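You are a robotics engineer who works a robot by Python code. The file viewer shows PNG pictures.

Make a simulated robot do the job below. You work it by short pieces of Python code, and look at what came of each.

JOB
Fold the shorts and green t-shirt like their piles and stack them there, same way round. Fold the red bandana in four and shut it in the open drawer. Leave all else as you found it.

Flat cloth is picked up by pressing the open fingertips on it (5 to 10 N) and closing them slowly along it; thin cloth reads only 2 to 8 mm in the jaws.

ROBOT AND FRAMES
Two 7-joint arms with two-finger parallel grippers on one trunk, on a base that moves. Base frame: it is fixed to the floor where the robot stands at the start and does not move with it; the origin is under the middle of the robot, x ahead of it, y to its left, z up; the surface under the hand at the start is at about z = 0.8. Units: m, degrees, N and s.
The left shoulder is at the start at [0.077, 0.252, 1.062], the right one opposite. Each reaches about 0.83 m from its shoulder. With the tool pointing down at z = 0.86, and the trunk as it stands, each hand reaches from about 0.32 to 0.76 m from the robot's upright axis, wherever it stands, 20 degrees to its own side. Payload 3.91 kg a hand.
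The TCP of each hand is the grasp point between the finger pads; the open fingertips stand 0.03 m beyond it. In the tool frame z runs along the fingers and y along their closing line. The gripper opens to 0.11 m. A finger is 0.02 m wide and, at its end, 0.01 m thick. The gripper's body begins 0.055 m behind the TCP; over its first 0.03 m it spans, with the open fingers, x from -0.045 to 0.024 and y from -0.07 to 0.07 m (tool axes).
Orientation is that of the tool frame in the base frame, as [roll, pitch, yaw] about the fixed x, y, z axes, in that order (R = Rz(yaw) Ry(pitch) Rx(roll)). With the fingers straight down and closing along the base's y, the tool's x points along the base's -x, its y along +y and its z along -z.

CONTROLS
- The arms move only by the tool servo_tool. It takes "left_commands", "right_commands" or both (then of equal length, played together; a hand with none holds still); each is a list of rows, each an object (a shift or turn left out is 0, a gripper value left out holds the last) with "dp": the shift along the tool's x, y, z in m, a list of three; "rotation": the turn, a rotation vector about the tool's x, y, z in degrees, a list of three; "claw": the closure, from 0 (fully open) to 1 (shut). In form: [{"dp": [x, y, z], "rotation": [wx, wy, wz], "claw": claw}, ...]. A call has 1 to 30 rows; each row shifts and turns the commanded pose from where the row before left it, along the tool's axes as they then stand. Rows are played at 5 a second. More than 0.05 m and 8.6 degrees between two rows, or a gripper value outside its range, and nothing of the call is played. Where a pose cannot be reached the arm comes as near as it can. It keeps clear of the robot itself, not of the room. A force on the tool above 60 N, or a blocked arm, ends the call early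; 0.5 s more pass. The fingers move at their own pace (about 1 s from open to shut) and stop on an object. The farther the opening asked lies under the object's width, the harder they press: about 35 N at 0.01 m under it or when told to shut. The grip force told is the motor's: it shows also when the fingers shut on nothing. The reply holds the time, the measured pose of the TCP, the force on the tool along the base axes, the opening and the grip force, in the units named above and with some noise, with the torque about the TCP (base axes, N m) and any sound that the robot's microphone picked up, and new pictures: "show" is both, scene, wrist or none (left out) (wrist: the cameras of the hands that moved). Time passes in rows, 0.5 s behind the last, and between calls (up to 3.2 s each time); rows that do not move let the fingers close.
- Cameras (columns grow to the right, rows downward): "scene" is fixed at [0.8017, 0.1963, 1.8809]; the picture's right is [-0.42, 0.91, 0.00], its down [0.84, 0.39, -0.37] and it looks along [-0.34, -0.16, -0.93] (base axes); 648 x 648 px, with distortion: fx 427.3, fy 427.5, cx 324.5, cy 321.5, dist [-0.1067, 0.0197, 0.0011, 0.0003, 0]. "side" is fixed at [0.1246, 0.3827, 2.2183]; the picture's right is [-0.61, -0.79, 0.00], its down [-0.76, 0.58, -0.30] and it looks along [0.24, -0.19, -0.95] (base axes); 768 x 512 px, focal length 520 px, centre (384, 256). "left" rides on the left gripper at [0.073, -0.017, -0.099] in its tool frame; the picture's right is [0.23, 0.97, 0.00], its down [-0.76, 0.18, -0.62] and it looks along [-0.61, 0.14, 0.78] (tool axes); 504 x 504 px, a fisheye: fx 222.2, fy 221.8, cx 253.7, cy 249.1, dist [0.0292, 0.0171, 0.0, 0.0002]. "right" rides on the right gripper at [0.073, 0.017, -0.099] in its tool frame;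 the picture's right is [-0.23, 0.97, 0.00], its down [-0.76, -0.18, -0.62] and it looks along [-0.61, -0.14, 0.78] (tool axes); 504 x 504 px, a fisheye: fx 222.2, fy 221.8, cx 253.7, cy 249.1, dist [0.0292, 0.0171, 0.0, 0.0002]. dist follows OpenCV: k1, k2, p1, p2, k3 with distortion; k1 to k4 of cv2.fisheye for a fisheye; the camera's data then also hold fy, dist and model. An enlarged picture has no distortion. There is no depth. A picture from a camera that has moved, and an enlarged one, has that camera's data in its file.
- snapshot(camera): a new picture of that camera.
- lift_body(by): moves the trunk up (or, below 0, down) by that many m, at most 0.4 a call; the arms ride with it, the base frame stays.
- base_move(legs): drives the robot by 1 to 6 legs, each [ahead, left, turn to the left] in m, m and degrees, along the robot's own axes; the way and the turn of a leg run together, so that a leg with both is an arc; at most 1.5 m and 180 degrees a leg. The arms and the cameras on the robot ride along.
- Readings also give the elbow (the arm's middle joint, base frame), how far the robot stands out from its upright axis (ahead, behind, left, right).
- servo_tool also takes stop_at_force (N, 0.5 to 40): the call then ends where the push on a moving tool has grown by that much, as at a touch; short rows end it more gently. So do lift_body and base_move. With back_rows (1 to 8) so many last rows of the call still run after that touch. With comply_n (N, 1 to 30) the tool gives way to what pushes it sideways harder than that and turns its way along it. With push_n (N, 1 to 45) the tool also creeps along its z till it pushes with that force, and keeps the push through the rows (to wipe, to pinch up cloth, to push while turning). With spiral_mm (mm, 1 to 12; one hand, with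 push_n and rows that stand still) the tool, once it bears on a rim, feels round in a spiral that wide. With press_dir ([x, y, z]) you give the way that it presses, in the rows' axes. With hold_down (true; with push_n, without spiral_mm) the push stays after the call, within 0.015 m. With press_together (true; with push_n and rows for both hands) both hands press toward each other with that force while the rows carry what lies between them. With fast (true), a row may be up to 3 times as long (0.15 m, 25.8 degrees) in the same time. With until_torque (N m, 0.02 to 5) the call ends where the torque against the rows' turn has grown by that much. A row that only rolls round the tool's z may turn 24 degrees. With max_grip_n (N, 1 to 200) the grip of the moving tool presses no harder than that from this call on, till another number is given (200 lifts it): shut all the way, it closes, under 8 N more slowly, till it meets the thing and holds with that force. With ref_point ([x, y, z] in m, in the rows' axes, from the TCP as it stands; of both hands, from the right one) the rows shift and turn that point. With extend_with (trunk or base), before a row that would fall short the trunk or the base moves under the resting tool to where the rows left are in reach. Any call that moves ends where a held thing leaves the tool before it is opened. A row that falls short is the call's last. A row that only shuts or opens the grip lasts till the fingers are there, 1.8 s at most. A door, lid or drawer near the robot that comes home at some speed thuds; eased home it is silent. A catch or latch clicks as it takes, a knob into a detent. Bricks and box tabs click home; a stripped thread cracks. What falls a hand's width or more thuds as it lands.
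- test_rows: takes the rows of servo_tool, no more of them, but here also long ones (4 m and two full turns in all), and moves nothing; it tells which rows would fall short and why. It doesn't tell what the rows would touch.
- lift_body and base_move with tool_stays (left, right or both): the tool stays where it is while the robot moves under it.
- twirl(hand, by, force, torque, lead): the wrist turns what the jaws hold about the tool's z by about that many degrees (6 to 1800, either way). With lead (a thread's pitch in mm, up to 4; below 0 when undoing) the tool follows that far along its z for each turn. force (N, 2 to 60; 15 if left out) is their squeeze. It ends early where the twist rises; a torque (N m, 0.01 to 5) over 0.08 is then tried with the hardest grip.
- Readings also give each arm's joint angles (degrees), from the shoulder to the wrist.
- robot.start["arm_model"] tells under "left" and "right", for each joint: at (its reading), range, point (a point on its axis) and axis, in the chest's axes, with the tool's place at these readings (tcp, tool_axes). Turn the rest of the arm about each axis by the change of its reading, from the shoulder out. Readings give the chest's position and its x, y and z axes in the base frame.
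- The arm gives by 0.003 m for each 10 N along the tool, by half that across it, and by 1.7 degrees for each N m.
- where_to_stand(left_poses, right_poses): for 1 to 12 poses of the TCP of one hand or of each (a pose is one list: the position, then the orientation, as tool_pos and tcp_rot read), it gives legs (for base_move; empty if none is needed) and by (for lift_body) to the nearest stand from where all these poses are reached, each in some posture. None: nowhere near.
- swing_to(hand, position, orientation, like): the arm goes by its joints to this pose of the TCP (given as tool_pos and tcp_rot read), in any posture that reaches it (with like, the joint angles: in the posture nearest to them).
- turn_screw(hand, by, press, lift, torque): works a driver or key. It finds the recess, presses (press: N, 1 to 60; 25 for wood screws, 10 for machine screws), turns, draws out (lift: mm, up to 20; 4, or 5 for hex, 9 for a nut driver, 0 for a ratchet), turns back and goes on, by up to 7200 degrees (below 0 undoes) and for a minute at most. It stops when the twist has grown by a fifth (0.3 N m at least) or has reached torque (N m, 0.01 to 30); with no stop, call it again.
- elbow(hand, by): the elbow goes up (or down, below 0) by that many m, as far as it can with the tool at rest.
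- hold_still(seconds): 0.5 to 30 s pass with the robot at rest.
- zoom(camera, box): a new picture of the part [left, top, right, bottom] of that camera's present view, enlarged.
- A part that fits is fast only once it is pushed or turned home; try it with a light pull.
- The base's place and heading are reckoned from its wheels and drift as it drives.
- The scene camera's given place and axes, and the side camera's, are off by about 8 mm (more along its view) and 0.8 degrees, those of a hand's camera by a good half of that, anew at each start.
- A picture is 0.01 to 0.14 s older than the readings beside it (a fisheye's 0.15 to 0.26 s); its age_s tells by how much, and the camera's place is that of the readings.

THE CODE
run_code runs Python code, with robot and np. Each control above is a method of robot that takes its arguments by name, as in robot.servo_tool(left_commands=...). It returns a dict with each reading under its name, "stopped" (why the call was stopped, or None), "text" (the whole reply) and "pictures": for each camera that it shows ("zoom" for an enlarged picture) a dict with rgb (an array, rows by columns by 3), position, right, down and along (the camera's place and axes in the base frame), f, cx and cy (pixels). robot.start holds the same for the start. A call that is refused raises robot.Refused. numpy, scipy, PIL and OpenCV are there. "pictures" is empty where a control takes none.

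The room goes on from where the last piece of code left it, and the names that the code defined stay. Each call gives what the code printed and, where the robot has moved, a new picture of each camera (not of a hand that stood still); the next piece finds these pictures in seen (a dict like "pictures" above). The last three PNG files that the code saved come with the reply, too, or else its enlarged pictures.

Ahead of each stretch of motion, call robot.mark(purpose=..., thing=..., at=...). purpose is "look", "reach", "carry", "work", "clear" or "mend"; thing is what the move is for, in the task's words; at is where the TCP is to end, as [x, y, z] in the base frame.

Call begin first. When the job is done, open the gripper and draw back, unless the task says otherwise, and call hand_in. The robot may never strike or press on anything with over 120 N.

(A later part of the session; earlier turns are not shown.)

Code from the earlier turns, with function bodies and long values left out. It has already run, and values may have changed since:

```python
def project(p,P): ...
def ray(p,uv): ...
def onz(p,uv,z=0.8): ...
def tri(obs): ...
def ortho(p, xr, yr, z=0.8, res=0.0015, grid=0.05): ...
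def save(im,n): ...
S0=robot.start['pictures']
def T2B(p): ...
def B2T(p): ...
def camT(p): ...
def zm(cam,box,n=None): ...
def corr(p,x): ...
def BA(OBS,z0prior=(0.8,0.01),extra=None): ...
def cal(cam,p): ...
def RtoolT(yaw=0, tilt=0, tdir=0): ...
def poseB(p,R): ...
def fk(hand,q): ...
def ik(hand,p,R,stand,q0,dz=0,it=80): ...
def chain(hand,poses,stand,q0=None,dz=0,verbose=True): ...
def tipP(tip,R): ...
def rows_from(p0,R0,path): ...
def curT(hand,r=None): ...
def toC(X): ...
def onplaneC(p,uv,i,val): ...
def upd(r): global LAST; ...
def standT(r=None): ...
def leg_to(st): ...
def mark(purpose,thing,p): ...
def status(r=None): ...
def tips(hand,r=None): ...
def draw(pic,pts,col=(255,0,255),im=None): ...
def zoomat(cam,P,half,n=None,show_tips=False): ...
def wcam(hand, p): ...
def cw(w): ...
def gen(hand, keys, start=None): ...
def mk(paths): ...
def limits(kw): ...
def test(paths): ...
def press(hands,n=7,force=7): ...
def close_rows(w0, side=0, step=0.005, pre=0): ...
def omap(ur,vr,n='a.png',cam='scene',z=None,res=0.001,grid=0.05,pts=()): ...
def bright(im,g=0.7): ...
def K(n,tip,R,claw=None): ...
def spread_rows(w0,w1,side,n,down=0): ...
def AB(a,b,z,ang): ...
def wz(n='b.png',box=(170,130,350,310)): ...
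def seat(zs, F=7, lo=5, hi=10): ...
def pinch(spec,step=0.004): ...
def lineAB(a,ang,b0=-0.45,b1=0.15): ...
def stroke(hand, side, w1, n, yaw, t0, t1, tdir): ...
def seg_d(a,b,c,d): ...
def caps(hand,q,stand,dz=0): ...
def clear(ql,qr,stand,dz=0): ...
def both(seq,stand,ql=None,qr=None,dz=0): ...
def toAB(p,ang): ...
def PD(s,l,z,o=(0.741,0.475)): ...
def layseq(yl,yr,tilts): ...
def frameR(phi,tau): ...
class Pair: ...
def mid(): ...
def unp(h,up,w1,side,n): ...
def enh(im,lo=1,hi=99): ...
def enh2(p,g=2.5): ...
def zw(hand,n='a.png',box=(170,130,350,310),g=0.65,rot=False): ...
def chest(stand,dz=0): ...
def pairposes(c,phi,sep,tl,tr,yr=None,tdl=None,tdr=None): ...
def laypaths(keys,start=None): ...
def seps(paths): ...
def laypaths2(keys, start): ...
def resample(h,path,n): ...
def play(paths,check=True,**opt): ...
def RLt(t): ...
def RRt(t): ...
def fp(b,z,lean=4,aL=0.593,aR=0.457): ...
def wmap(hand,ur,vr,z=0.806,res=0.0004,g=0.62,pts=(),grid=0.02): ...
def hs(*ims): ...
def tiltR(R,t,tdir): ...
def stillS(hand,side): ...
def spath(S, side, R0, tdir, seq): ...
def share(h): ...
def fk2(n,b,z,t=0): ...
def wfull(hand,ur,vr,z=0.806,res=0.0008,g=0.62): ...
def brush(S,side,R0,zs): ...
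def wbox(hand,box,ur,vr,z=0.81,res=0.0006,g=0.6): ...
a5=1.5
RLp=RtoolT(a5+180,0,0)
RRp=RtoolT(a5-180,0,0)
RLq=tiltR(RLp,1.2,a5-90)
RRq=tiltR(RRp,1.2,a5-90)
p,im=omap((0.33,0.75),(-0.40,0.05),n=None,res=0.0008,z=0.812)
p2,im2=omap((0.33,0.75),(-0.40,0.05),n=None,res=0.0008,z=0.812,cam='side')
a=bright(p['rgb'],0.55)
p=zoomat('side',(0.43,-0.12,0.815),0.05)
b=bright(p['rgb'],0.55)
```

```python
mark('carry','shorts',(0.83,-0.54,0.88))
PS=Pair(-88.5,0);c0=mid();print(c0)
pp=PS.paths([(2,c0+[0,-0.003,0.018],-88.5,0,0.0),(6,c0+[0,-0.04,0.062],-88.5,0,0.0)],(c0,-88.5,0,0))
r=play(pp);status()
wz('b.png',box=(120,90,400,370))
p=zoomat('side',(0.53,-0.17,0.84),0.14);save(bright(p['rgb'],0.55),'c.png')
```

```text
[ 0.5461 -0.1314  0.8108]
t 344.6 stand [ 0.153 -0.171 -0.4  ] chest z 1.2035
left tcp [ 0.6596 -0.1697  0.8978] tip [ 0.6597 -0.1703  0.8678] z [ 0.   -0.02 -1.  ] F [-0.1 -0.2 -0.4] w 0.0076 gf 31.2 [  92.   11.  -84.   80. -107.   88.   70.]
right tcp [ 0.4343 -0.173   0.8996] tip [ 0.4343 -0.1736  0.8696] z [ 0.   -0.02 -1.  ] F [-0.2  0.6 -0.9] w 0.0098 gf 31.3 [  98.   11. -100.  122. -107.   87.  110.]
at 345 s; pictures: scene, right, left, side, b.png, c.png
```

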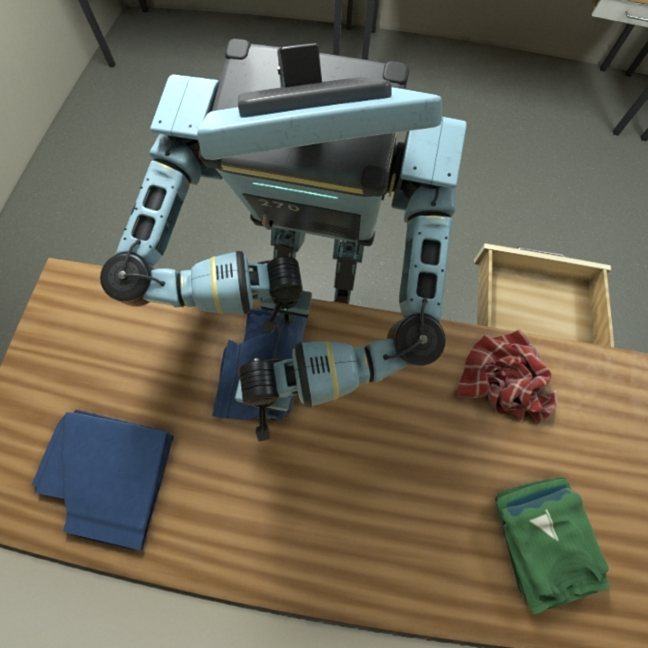

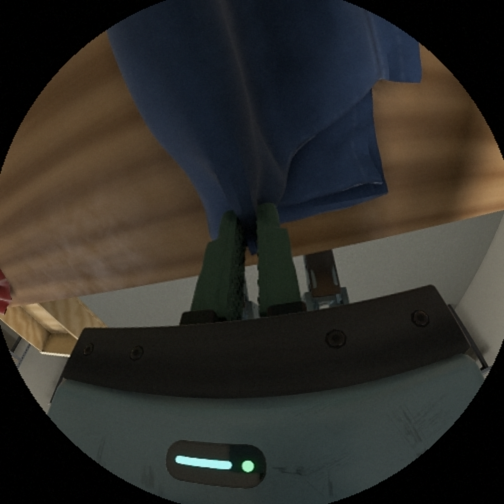

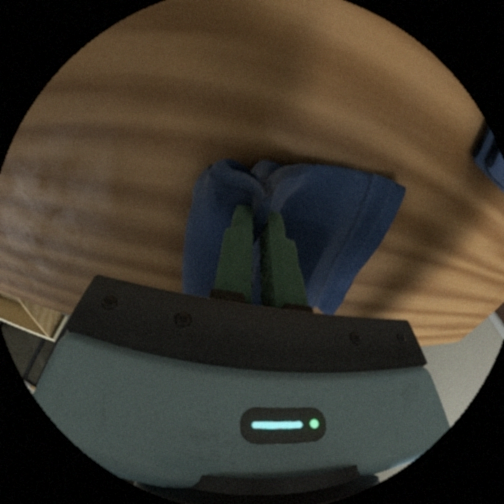

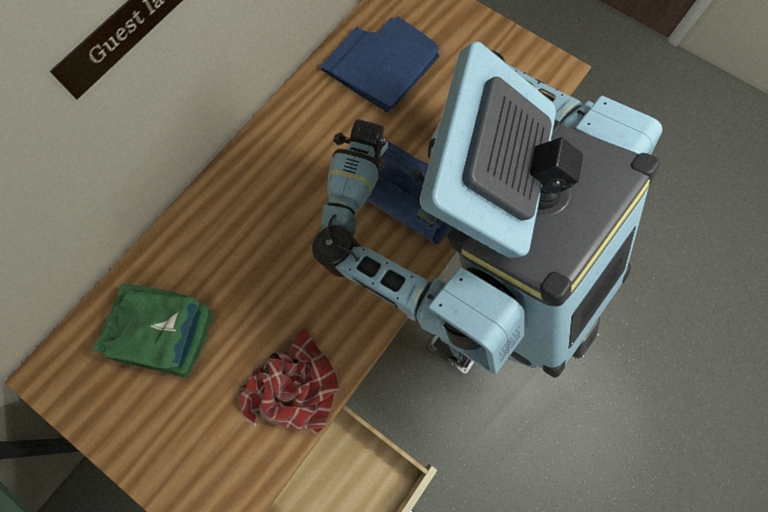

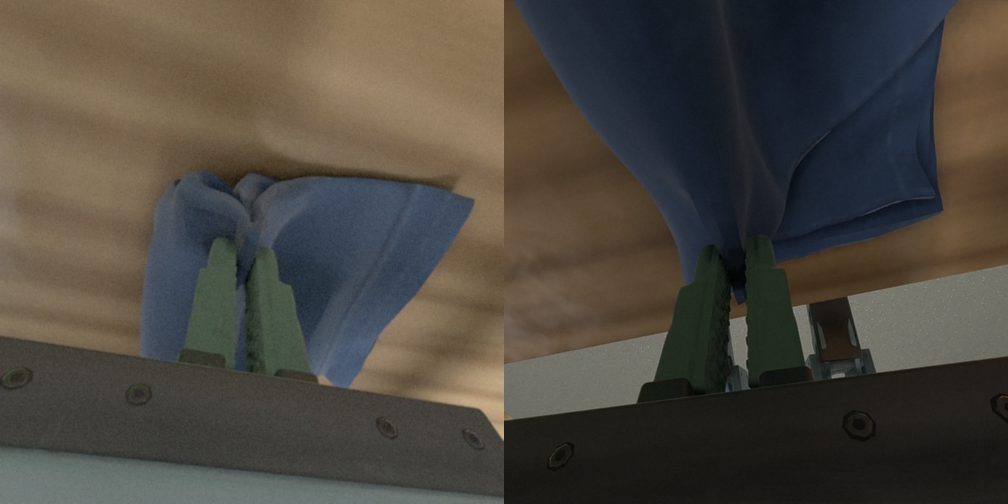

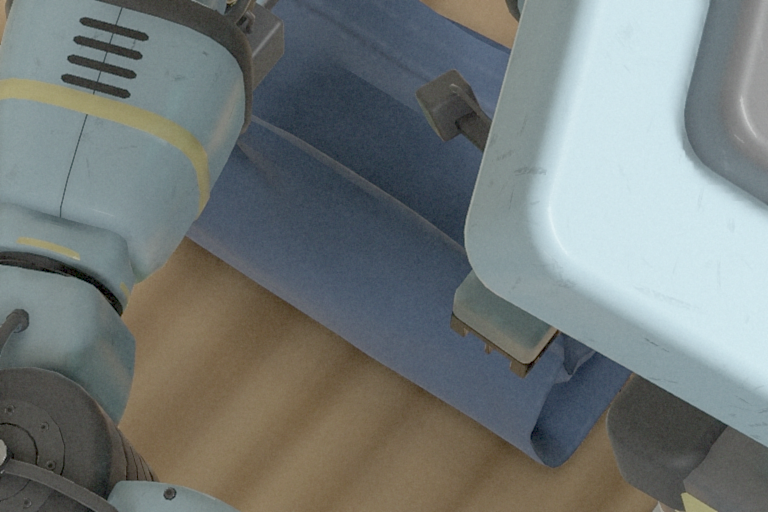

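```python
p=zoomat('side',(0.41,-0.14,0.84),0.05);a=bright(p['rgb'],0.5)
b=bright(zm('left',(190,130,330,270))['rgb'],0.5);save(hs(a,b),'a.png')
p=zoomat('scene',(0.66,-0.16,0.84),0.07);save(bright(p['rgb'],0.55),'b.png')
```

```text
at 345 s; pictures: a.png, b.png
```

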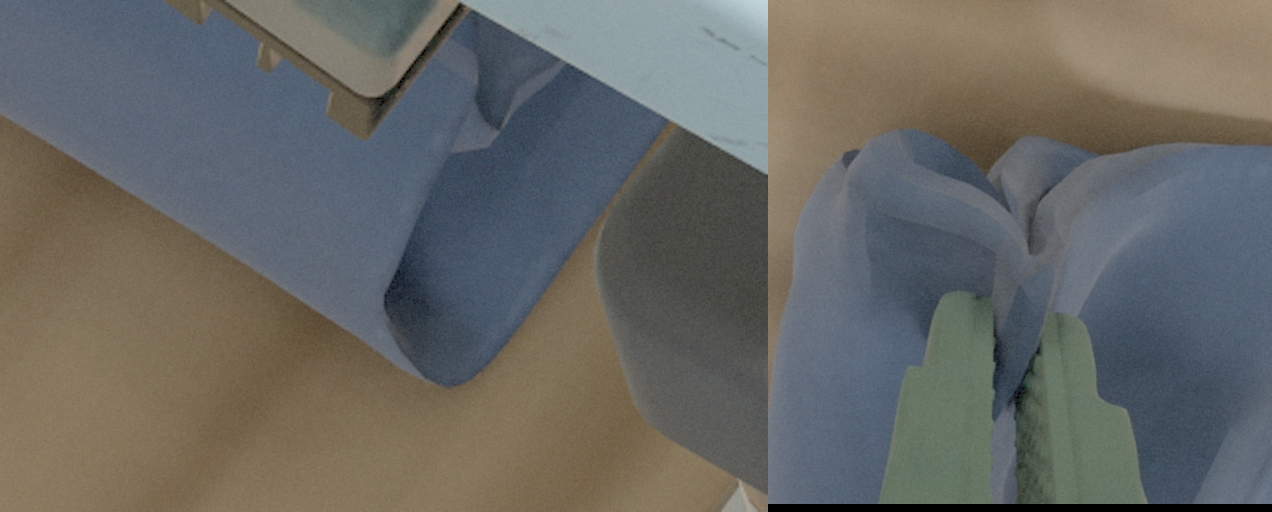

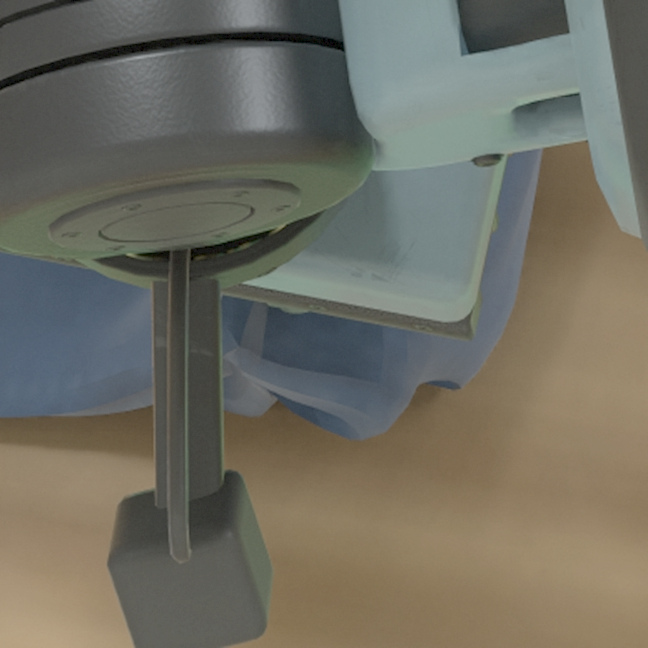

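```python
mark('mend','shorts',(0.659,-0.095,0.838))
c1=mid()
pp=PS.paths([(4,c0+[0,-0.002,0.02],-88.5,0,0.0),(7,c0+[0,0,0.0005],-88.5,0,0.0)],(c1,-88.5,0,0))
r=play(pp);status()
```

```text
t 346.5 stand [ 0.153 -0.171 -0.4  ] chest z 1.2034
left tcp [ 0.6588 -0.1313  0.8441] tip [ 0.6589 -0.132   0.8141] z [ 0.   -0.02 -1.  ] F [-1.4  0.1  8. ] w 0.0076 gf 31.3 [  88.   16.  -86.   80. -110.   83.   66.]
right tcp [ 0.4327 -0.1313  0.8418] tip [ 0.4327 -0.1316  0.8118] z [ 0.   -0.01 -1.  ] F [0.5 0.2 3.8] w 0.0098 gf 31.7 [  92.    4. -105.  111. -113.   83.  109.]
at 346 s; pictures: scene, right, left, side
```

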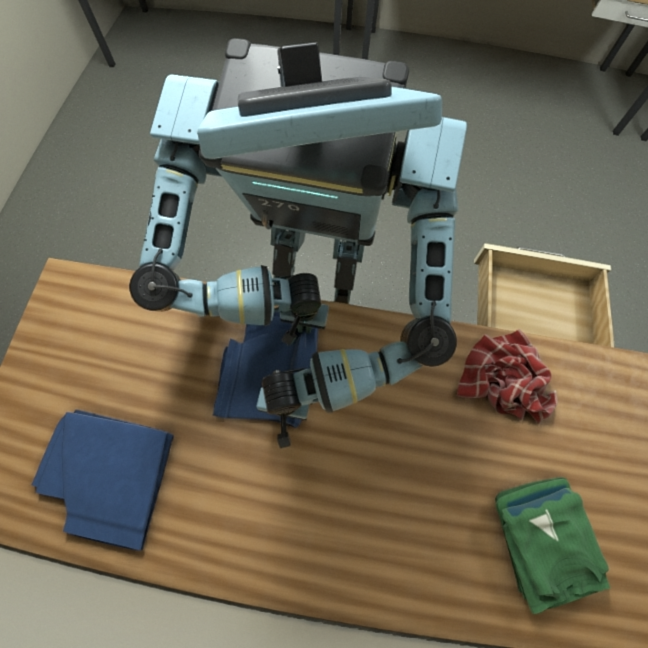

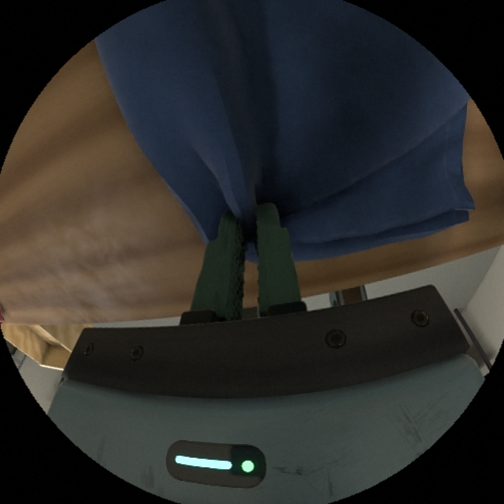

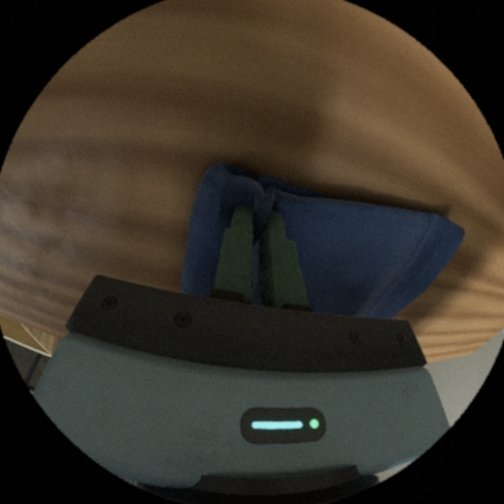

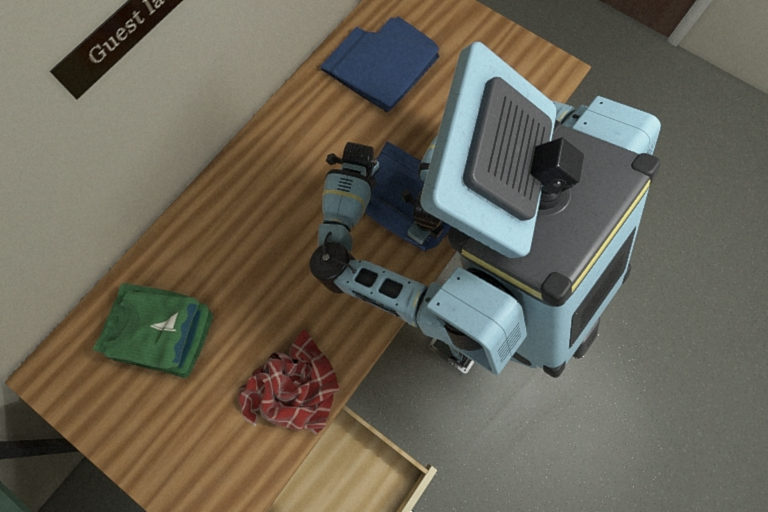

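```python
SL=stillS('left',1);SR=stillS('right',1)
base=[(0.015,1.2,0),(0.022,1.2,0.05),(0.030,1.0,0.15),(0.038,0.5,0.3),(0.046,0,0.5),(0.054,-0.7,0.7),(0.063,-1.3,0.9),(0.073,-1.5,1),(0.083,-1,1),(0.092,0.5,1),(0.092,2.5,1)]
r=play({'left':spath(SL,1,RLp,a5-90,[(w,t,-0.004*f) for w,t,f in base]),'right':spath(SR,1,RRp,a5-90,[(w,t,-0.002*f) for w,t,f in base])});status();share('left');share('right')
wz('b.png',box=(120,90,400,370))
p=zoomat('side',(0.53,-0.13,0.81),0.14);save(bright(p['rgb'],0.55),'c.png')
```

```text
t 349.3 stand [ 0.153 -0.171 -0.4  ] chest z 1.2034
left tcp [ 0.6583 -0.0882  0.8357] tip [ 0.6584 -0.0896  0.8057] z [ 0.   -0.05 -1.  ] F [ 0.  -1.   1.9] w 0.0924 gf 0.6 [  86.   23.  -85.   85. -110.   81.   64.]
right tcp [ 0.4315 -0.0904  0.8369] tip [ 0.4314 -0.0917  0.8069] z [-0.   -0.04 -1.  ] F [ 0.2 -0.3  1. ] w 0.092 gf 0.6 [  90.   -4. -104.  102. -111.   85.  108.]
left Ft [ 0.   1.1 -1.8] Tt [-0.066  0.011  0.   ] y of load 0.0174
right Ft [ 0.2  0.3 -1. ] Tt [-0.138  0.042  0.002] y of load 0.1301
at 349 s; pictures: scene, right, left, side, b.png, c.png
```

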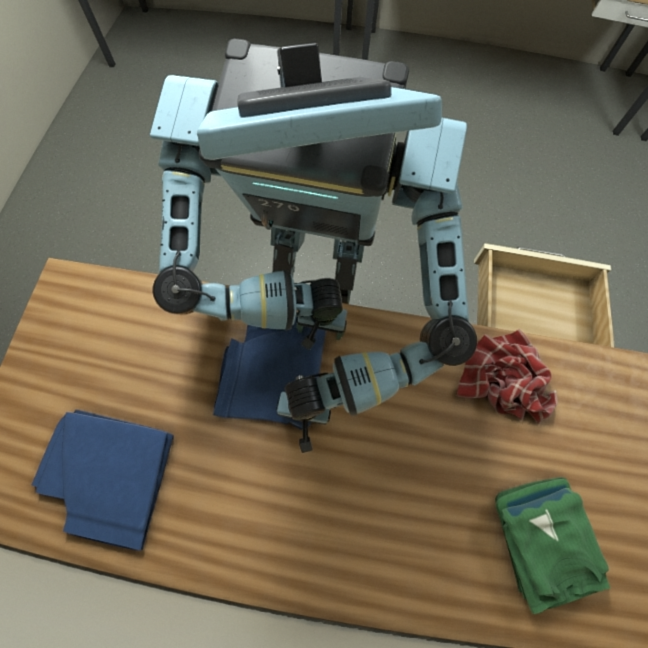

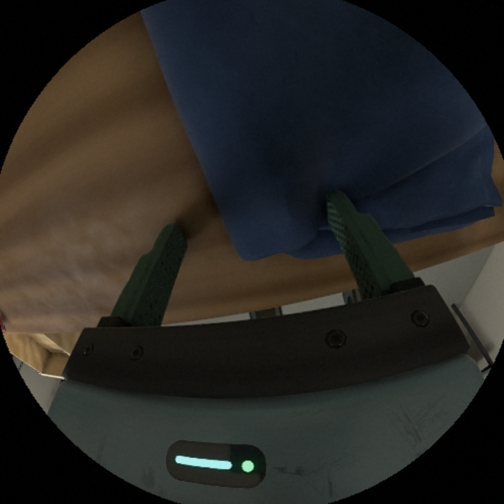

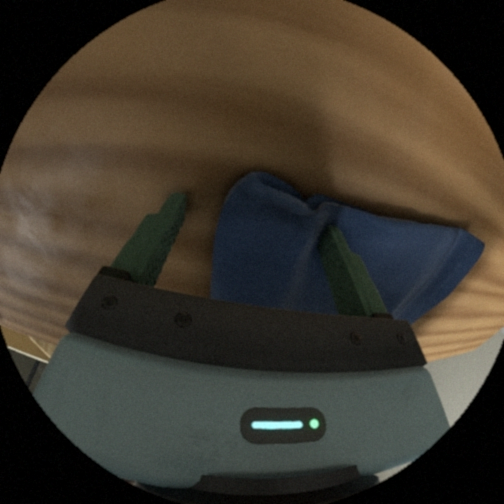

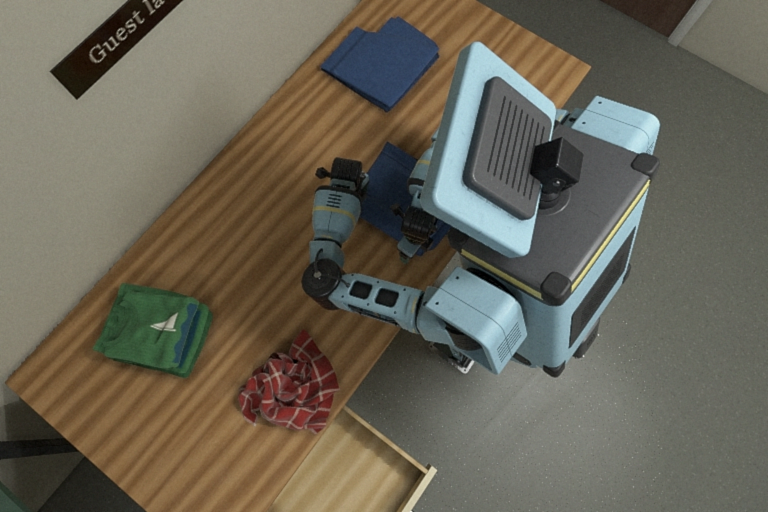

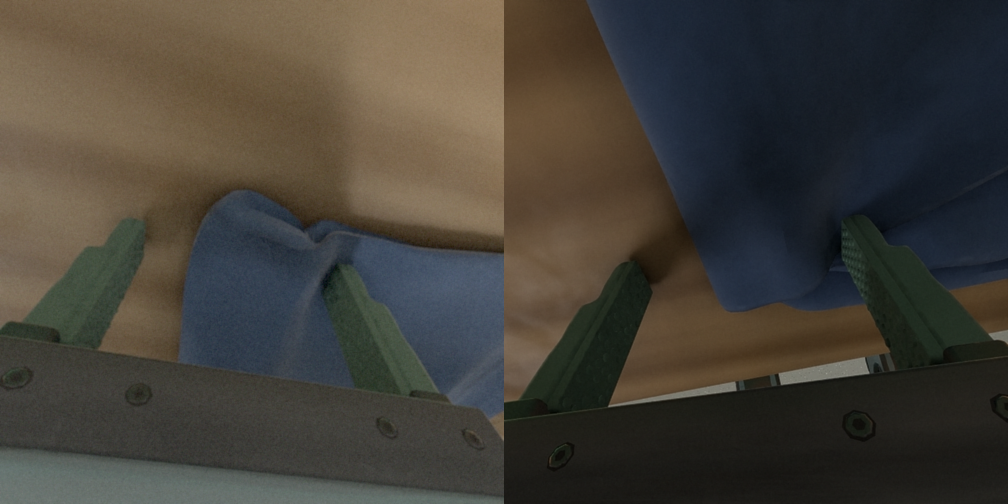

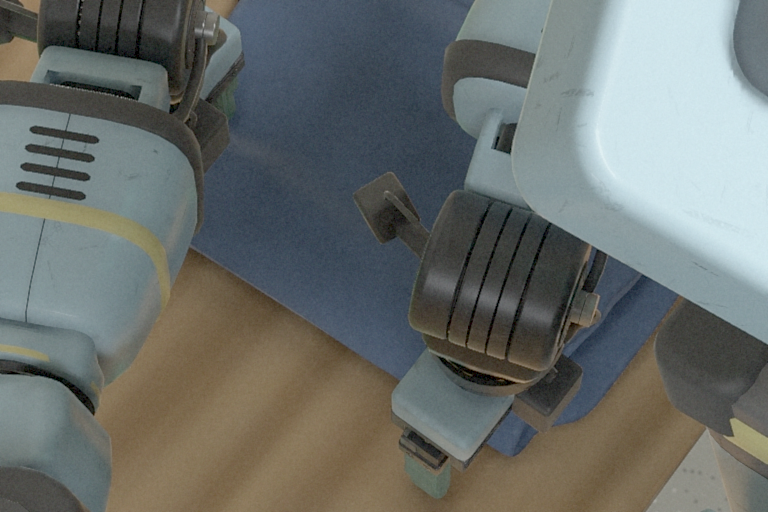

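```python
SL=stillS('left',1);SR=stillS('right',1)
ws=[0.082,0.073,0.066,0.060,0.054,0.048,0.042,0.036,0.030,0.024,0.019,0.016,0.015]
def scr(S,R0,dh,dz):
    P=spath(S,1,R0,a5-90,[(w,min(9,np.degrees(np.arcsin(dh/(w+0.01)))),dz) for w in ws])
    P[-2]=P[-2][:2]+(1.0,);P[-1]=P[-1][:2]+(1.0,);return P+[P[-1]]
r=play({'left':scr(SL,RLp,0.0055,-0.0011),'right':scr(SR,RRp,0.0048,-0.0013)});status()
a=bright(zm('left',(170,120,340,290))['rgb'],0.5);b=bright(zm('right',(170,140,340,310))['rgb'],0.45);save(hs(a,b),'a.png')
p=zoomat('side',(0.53,-0.13,0.81),0.14);save(bright(p['rgb'],0.55),'c.png')
```

```text
t 352.6 stand [ 0.153 -0.171 -0.4  ] chest z 1.2035
left tcp [ 0.6586 -0.1232  0.8365] tip [ 0.6587 -0.1277  0.8068] z [ 0.   -0.15 -0.99] F [-2.   1.6  5.7] w 0.0131 gf 32.3 [  85.   20.  -83.   83. -109.   77.   64.]
right tcp [ 0.4331 -0.1239  0.8362] tip [ 0.4333 -0.1286  0.8066] z [ 0.01 -0.16 -0.99] F [2.8 2.1 4. ] w 0.0114 gf 34.8 [  92.   -2. -106.  104. -109.   89.  109.]
at 353 s; pictures: scene, right, left, side, a.png, c.png
```

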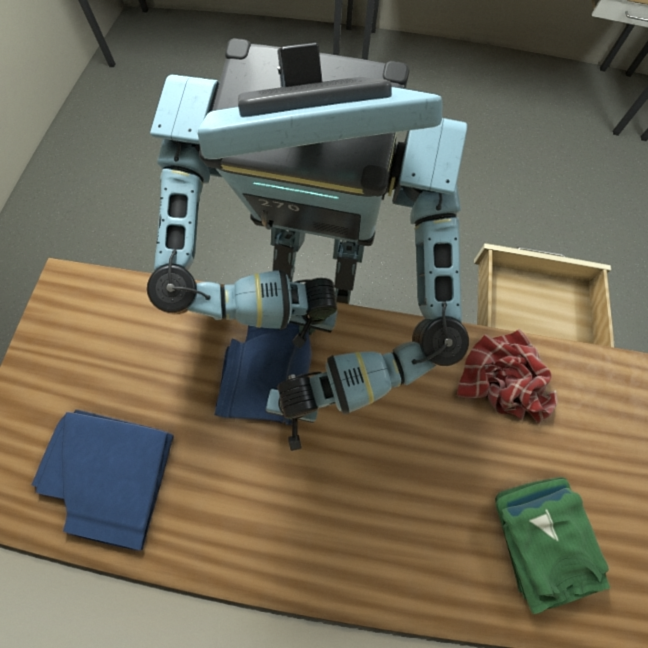

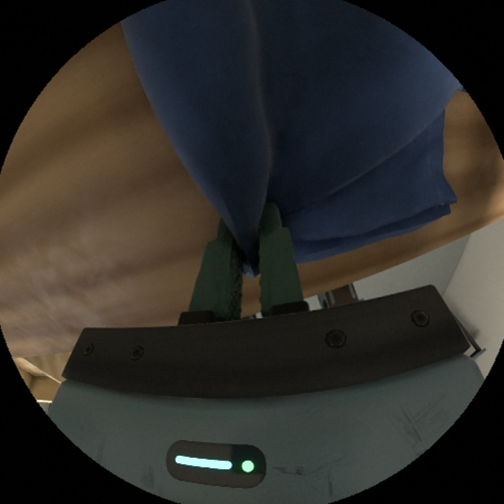

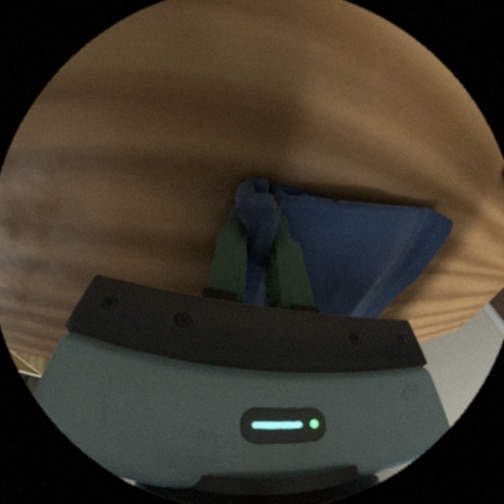

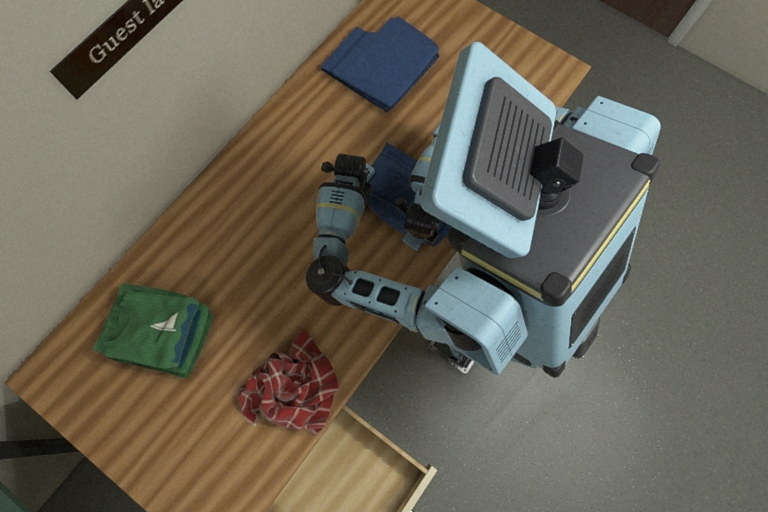

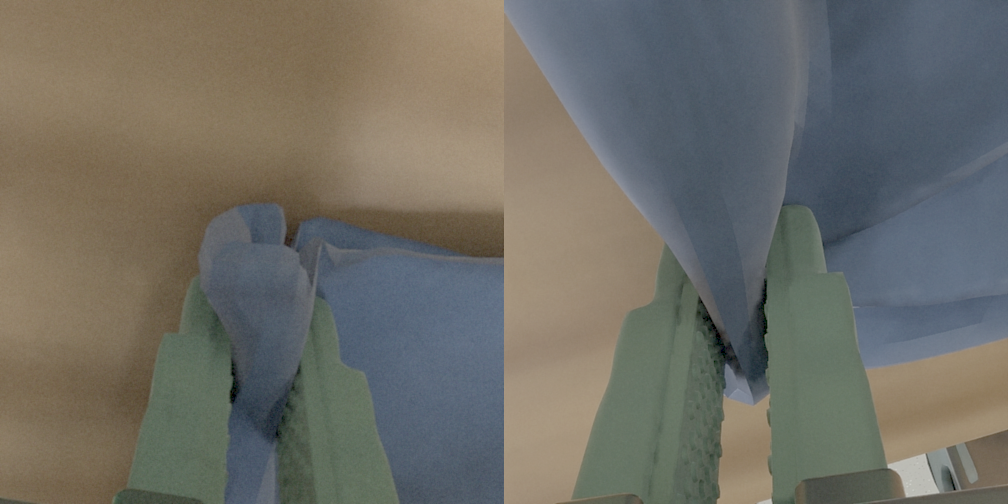

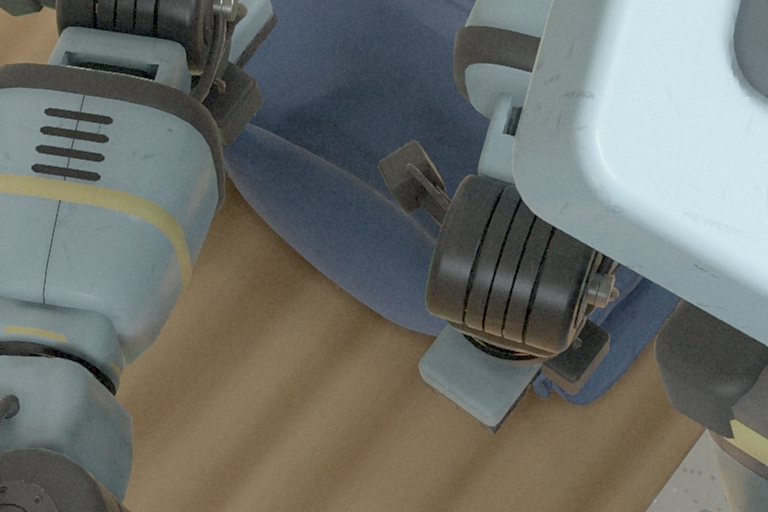

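```python
sc=cal('scene',S0['scene'])
print([np.round(onz(sc,uv,0),2) for uv in [(118,12),(60,110),(5,215)]])
PS=Pair(-88.5,9);c0=mid();print(c0)
keys=[(2,c0+[0,-0.003,0.018],-88.5,9,0),(8,c0+[0.005,-0.085,0.115],-88.5,6,0),(13,c0+[0.03,-0.135,0.21],-84,5,0),(21,(0.68,-0.235,1.05),-45,18,0),(30,(0.80,-0.171,1.06),1,40,0)]
pp=PS.paths(keys,(c0,-88.5,9,0));print(limits(mk(pp)))
ql,qr=both([(pp['left'][i][:2],pp['right'][i][:2]) for i in range(2,30,3)],standT(),dz=0.13)
def pz(c,phi,tau): return PS.pose('left',c,phi,tau),PS.pose('right',c,phi,tau)
print('lay')
both([pz((0.907,-0.535,1.06),1,40),pz((1.04,-0.533,1.02),1,55),pz((0.94,-0.534,0.935),1,35),pz((0.83,-0.535,0.85),1,5),pz((0.78,-0.535,0.85),1,0)],(0.26,-0.535,0),ql,qr,dz=0.13)
```

```text
[array([-2.11, -2.1 ,  0.  ]), array([-1.06, -2.05,  0.  ]), array([-0.24, -2.01,  0.  ])]
[ 0.546  -0.1281  0.8067]
{'left_commands': (30, np.float64(0.026), np.float64(7.1)), 'right_commands': (30, np.float64(0.027), np.float64(7.1))}
L [ 0.66 -0.13  0.87] 0.000 [  87   19  -82   85 -108   80   66] R [ 0.43 -0.13  0.87] 0.000 [  95    0 -104  109 -106   91  110] (np.float64(0.083), 'mot', 'cam')
L [ 0.66 -0.18  0.92] 0.000 [  92   12  -81   81 -106   86   69] R [ 0.44 -0.18  0.92] 0.000 [ 100    9  -99  121 -102   93  111] (np.float64(0.083), 'mot', 'cam')
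L [ 0.67 -0.22  0.97] 0.000 [  98    4  -79   75 -103   92   71] R [ 0.44 -0.22  0.97] 0.000 [105  18 -93 130 -95  95 109] (np.float64(0.083), 'mot', 'cam')
L [ 0.68 -0.25  1.03] 0.000 [ 105   -3  -76   64 -100   96   71] R [ 0.46 -0.26  1.03] 0.000 [111  27 -85 133 -85  98 101] (np.float64(0.083), 'mot', 'cam')
L [ 0.71 -0.24  1.06] 0.000 [107  -3 -74  60 -99  97  73] R [ 0.48 -0.28  1.06] 0.000 [114  30 -83 129 -82 101  88] (np.float64(0.083), 'mot', 'cam')
L [ 0.73 -0.19  1.07] 0.000 [ 106    5  -71   65 -101   94   86] R [ 0.53 -0.29  1.07] 0.000 [116  30 -84 122 -87 105  64] (np.float64(0.083), 'mot', 'cam')
L [ 0.76 -0.15  1.08] 0.000 [ 105   13  -70   73 -105   89  102] R [ 0.59 -0.31  1.08] 0.000 [117  30 -87 116 -96 105  38] (np.float64(0.083), 'mot', 'cam')
L [ 0.77 -0.11  1.08] 0.000 [ 103   21  -69   83 -113   85  121] R [ 0.66 -0.31  1.08] 0.000 [ 118   30  -90  109 -107   98   13] (np.float64(0.083), 'mot', 'cam')
L [ 0.78 -0.07  1.08] 0.000 [ 102   26  -71   91 -125   85  142] R [ 0.74 -0.3   1.08] 0.000 [ 117   29  -92  100 -118   84   -8] (np.float64(0.083), 'mot', 'cam')
L [ 0.78 -0.06  1.08] 0.000 [ 101   26  -72   94 -133   87  153] R [ 0.78 -0.28  1.08] 0.000 [ 116   28  -93   94 -122   74  -20] (np.float64(0.083), 'mot', 'cam')
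lay
L [ 0.89 -0.42  1.08] 0.000 [ 101   26  -72   93 -133   87  153] R [ 0.89 -0.65  1.08] 0.000 [ 116   28  -93   94 -122   74  -20] (np.float64(0.083), 'mot', 'cam')
L [ 1.02 -0.42  1.04] 0.000 [  98   16  -76   65 -149   60  148] R [ 1.02 -0.65  1.04] 0.000 [ 108   17  -96   65 -139   51  -22] (np.float64(0.083), 'mot', 'cam')
L [ 0.92 -0.42  0.96] 0.000 [  92   21  -76   79 -137   74  148] R [ 0.92 -0.65  0.96] 0.000 [ 105   23  -96   79 -125   63  -24] (np.float64(0.083), 'mot', 'cam')
L [ 0.83 -0.42  0.88] 0.000 [  87   21  -75   77 -116   88  144] R [ 0.83 -0.65  0.88] 0.000 [  99   22  -96   77 -102   76  -33] (np.float64(0.083), 'mot', 'cam')
L [ 0.78 -0.42  0.88] 0.000 [  85   24  -75   85 -113   93  149] R [ 0.78 -0.65  0.88] 0.000 [ 99  25 -96  86 -99  79 -29] (np.float64(0.083), 'mot', 'cam')
at 353 s; pictures: none, as the robot has not moved
```

```python
mark('carry','shorts',(0.83,-0.42,0.88))
r=play(pp);status()
if not r['stopped'] and min(r['left_grip_width'],r['right_grip_width'])>0.005:
    r=upd(robot.base_move(legs=[leg_to((0.255,-0.535,0))]));status()
```

```text
t 359.5 stand [ 0.153 -0.171 -0.4  ] chest z 1.2029
left tcp [ 0.7819 -0.0609  1.0815] tip [ 0.8009 -0.0609  1.0583] z [ 0.63  0.   -0.77] F [-0.5 -7.9 -1.7] w 0.0118 gf 27.9 [ 100.   26.  -71.   94. -133.   87.  152.]
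right tcp [ 0.7791 -0.2834  1.0801] tip [ 0.7983 -0.2827  1.0571] z [ 0.64  0.02 -0.77] F [-0.2  7.6 -1.1] w 0.0089 gf 26.0 [ 119.   28.  -96.   94. -120.   71.  -18.]
t 363.2 stand [ 0.259 -0.538  0.4  ] chest z 1.203
left tcp [ 0.8867 -0.4171  1.0814] tip [ 0.9057 -0.4167  1.0582] z [ 0.63  0.01 -0.77] F [ 0.  -7.6 -1.8] w 0.0118 gf 28.1 [ 100.   26.  -71.   94. -133.   87.  152.]
right tcp [ 0.8869 -0.6397  1.0798] tip [ 0.9061 -0.6386  1.0568] z [ 0.64  0.04 -0.77] F [-0.1  7.3 -0.7] w 0.0089 gf 26.1 [ 119.   28.  -96.   94. -120.   71.  -18.]
at 363 s; pictures: scene, right, left, side
```

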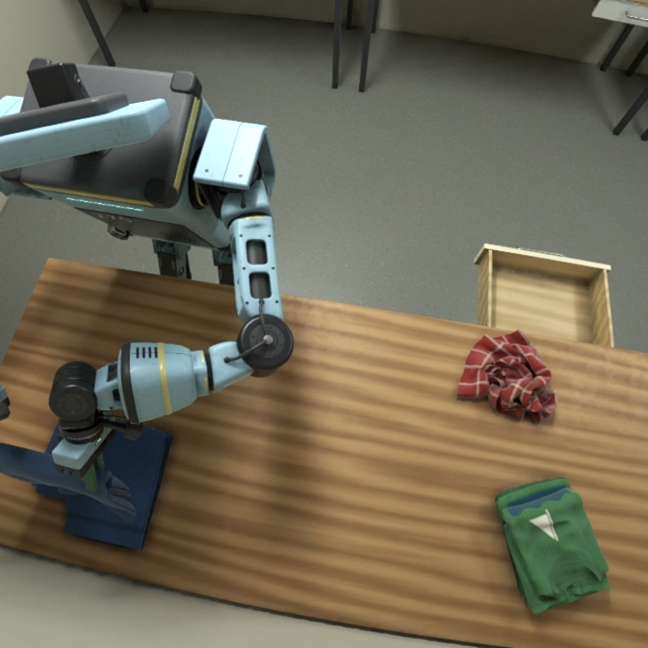

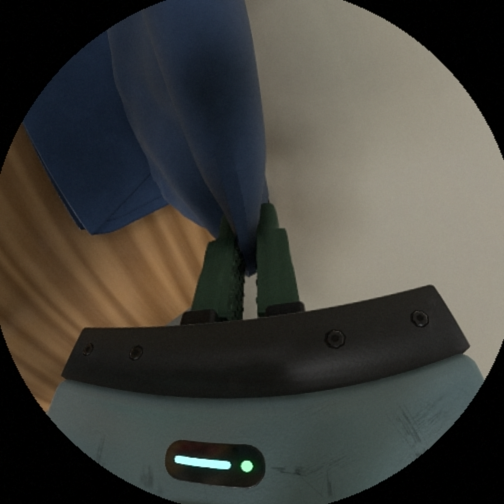

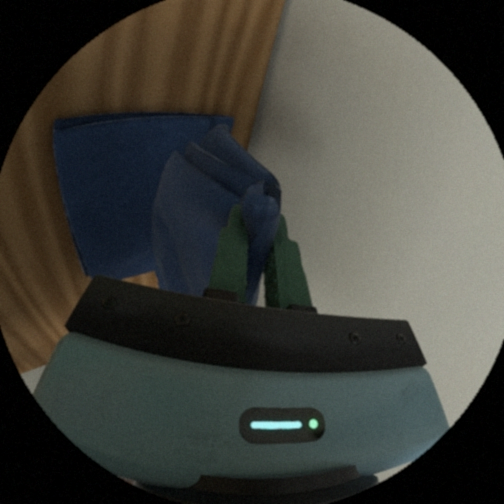

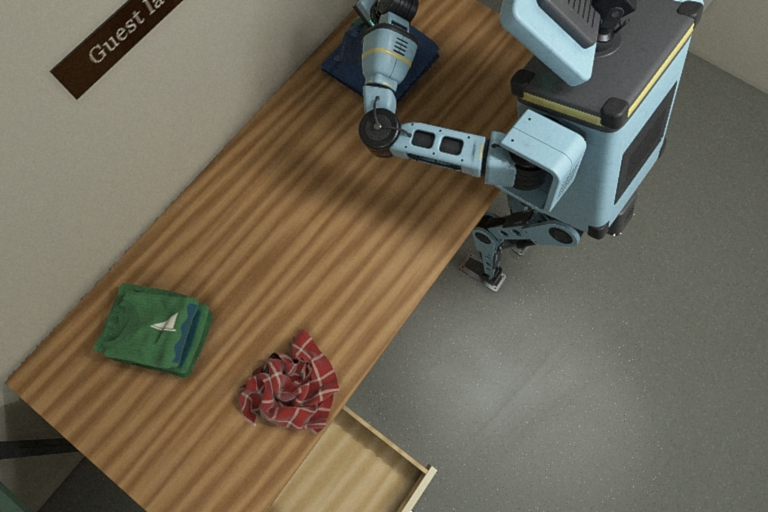

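```python
wl=wcam('left',zm('left',(30,70,310,350)));wr=wcam('right',zm('right',(0,20,300,320)))
save(hs(bright(wl['rgb'],0.55),bright(wr['rgb'],0.5)),'a.png')
a=bright(ortho(wl,(0.70,1.10),(-0.76,-0.33),0.828,0.0008,0.05),0.55);b=bright(ortho(wr,(0.70,1.10),(-0.76,-0.33),0.828,0.0008,0.05),0.5);save(hs(a,b),'b.png')
ps=zoomat('scene',(0.91,-0.5,0.92),0.17);save(draw(ps,tips('left')),'c.png')
```

```text
at 365 s; pictures: a.png, b.png, c.png
```

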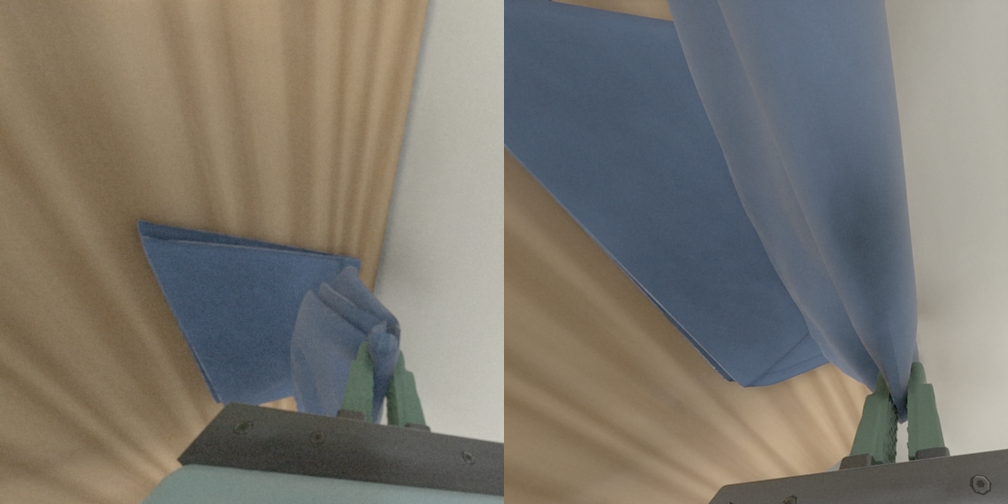

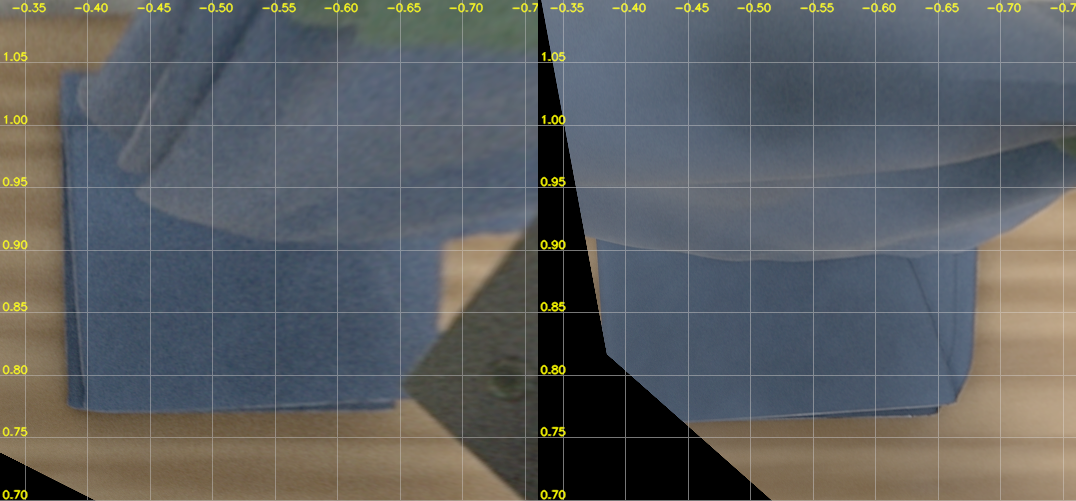

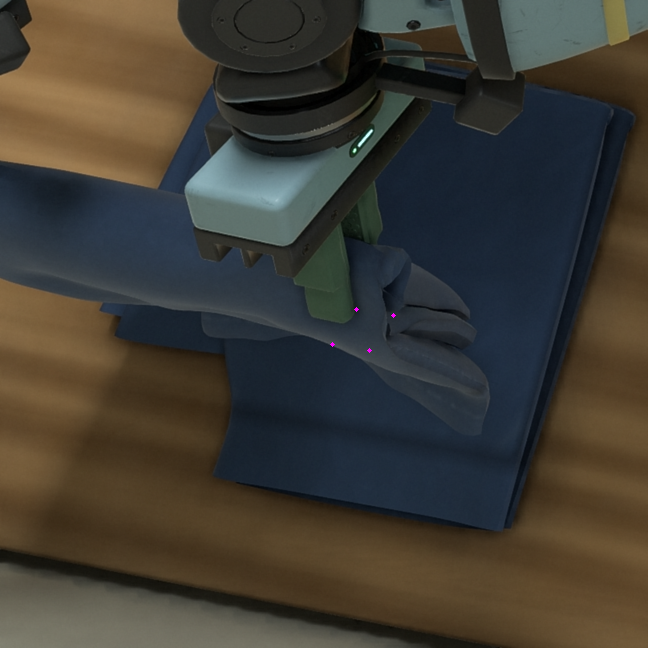

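```python
off=np.array([0.013,0.014,0]);ps2=dict(ps);ps2['position']=ps['position']+off
print(tri([(ps2,(481,434)),(wl,(347,265))]));print(tri([(ps2,(471,315)),(wl,(308,291))]));print(tri([(ps2,(476,338)),(wl,(323,282))]))
pd_=zoomat('side',(0.92,-0.47,0.9),0.12);save(bright(pd_['rgb'],0.55),'a.png')
```

```text
(array([ 0.9777, -0.3857,  0.8902]), [np.float64(0.003836372484049922), np.float64(0.0038363724840500047)])
(array([ 0.9162, -0.4201,  0.8914]), [np.float64(0.0013185328609404282), np.float64(0.0013185328609403814)])
(array([ 0.9258, -0.4013,  0.9161]), [np.float64(0.000452586617379027), np.float64(0.00045258661737897736)])
at 365 s; pictures: a.png
```

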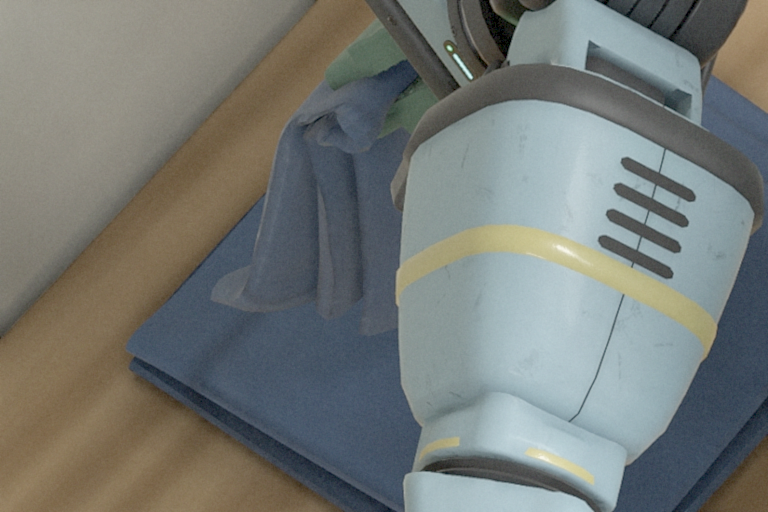

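```python
PS=Pair(0.0,40);c1=mid();print(c1,[np.round(curT(h)[0]+0.03*curT(h)[1][:,2],3) for h in('left','right')])
mark('carry','shorts',(0.838,-0.414,0.885))
ph=1.2
keys=[(7,(1.026,-0.521,1.026),ph,42,-0.0022),(10,(1.003,-0.522,0.992),ph,38,-0.0022),(13,(0.958,-0.523,0.953),ph,30,-0.0022),(17,(0.895,-0.524,0.897),ph,17,-0.0022),(22,(0.840,-0.525,0.857),ph,4,-0.0022)]
pp=PS.paths(keys,(c1,0,40,0));r=play(pp);status()
wl=wcam('left',zm('left',(90,60,430,400)));wr=wcam('right',zm('right',(80,20,440,380)))
save(hs(bright(wl['rgb'],0.55),bright(wr['rgb'],0.5)),'a.png')
p,im=omap((0.70,1.10),(-0.76,-0.33),n=None,z=0.836,res=0.0008);p2,im2=omap((0.70,1.10),(-0.76,-0.33),n=None,z=0.836,res=0.0008,cam='side');save(hs(bright(im,0.6),bright(im2,0.6)),'b.png')
```

```text
[ 0.9059 -0.5277  1.0575] [array([ 0.906, -0.417,  1.058]), array([ 0.906, -0.639,  1.057])]
t 370.2 stand [ 0.259 -0.537  0.5  ] chest z 1.2029
left tcp [ 0.8364 -0.4156  0.8884] tip [ 0.8382 -0.4152  0.8585] z [ 0.06  0.01 -1.  ] F [ 0.5 -1.6 -0.1] w 0.0114 gf 25.7 [  87.   19.  -72.   73. -117.   91.  142.]
right tcp [ 0.8403 -0.634   0.8864] tip [ 0.8423 -0.6329  0.8565] z [ 0.07  0.04 -1.  ] F [ 0.7  1.8 -0.2] w 0.0082 gf 23.6 [101.  19. -97.  72. -97.  74. -37.]
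at 371 s; pictures: scene, right, left, side, a.png, b.png
```

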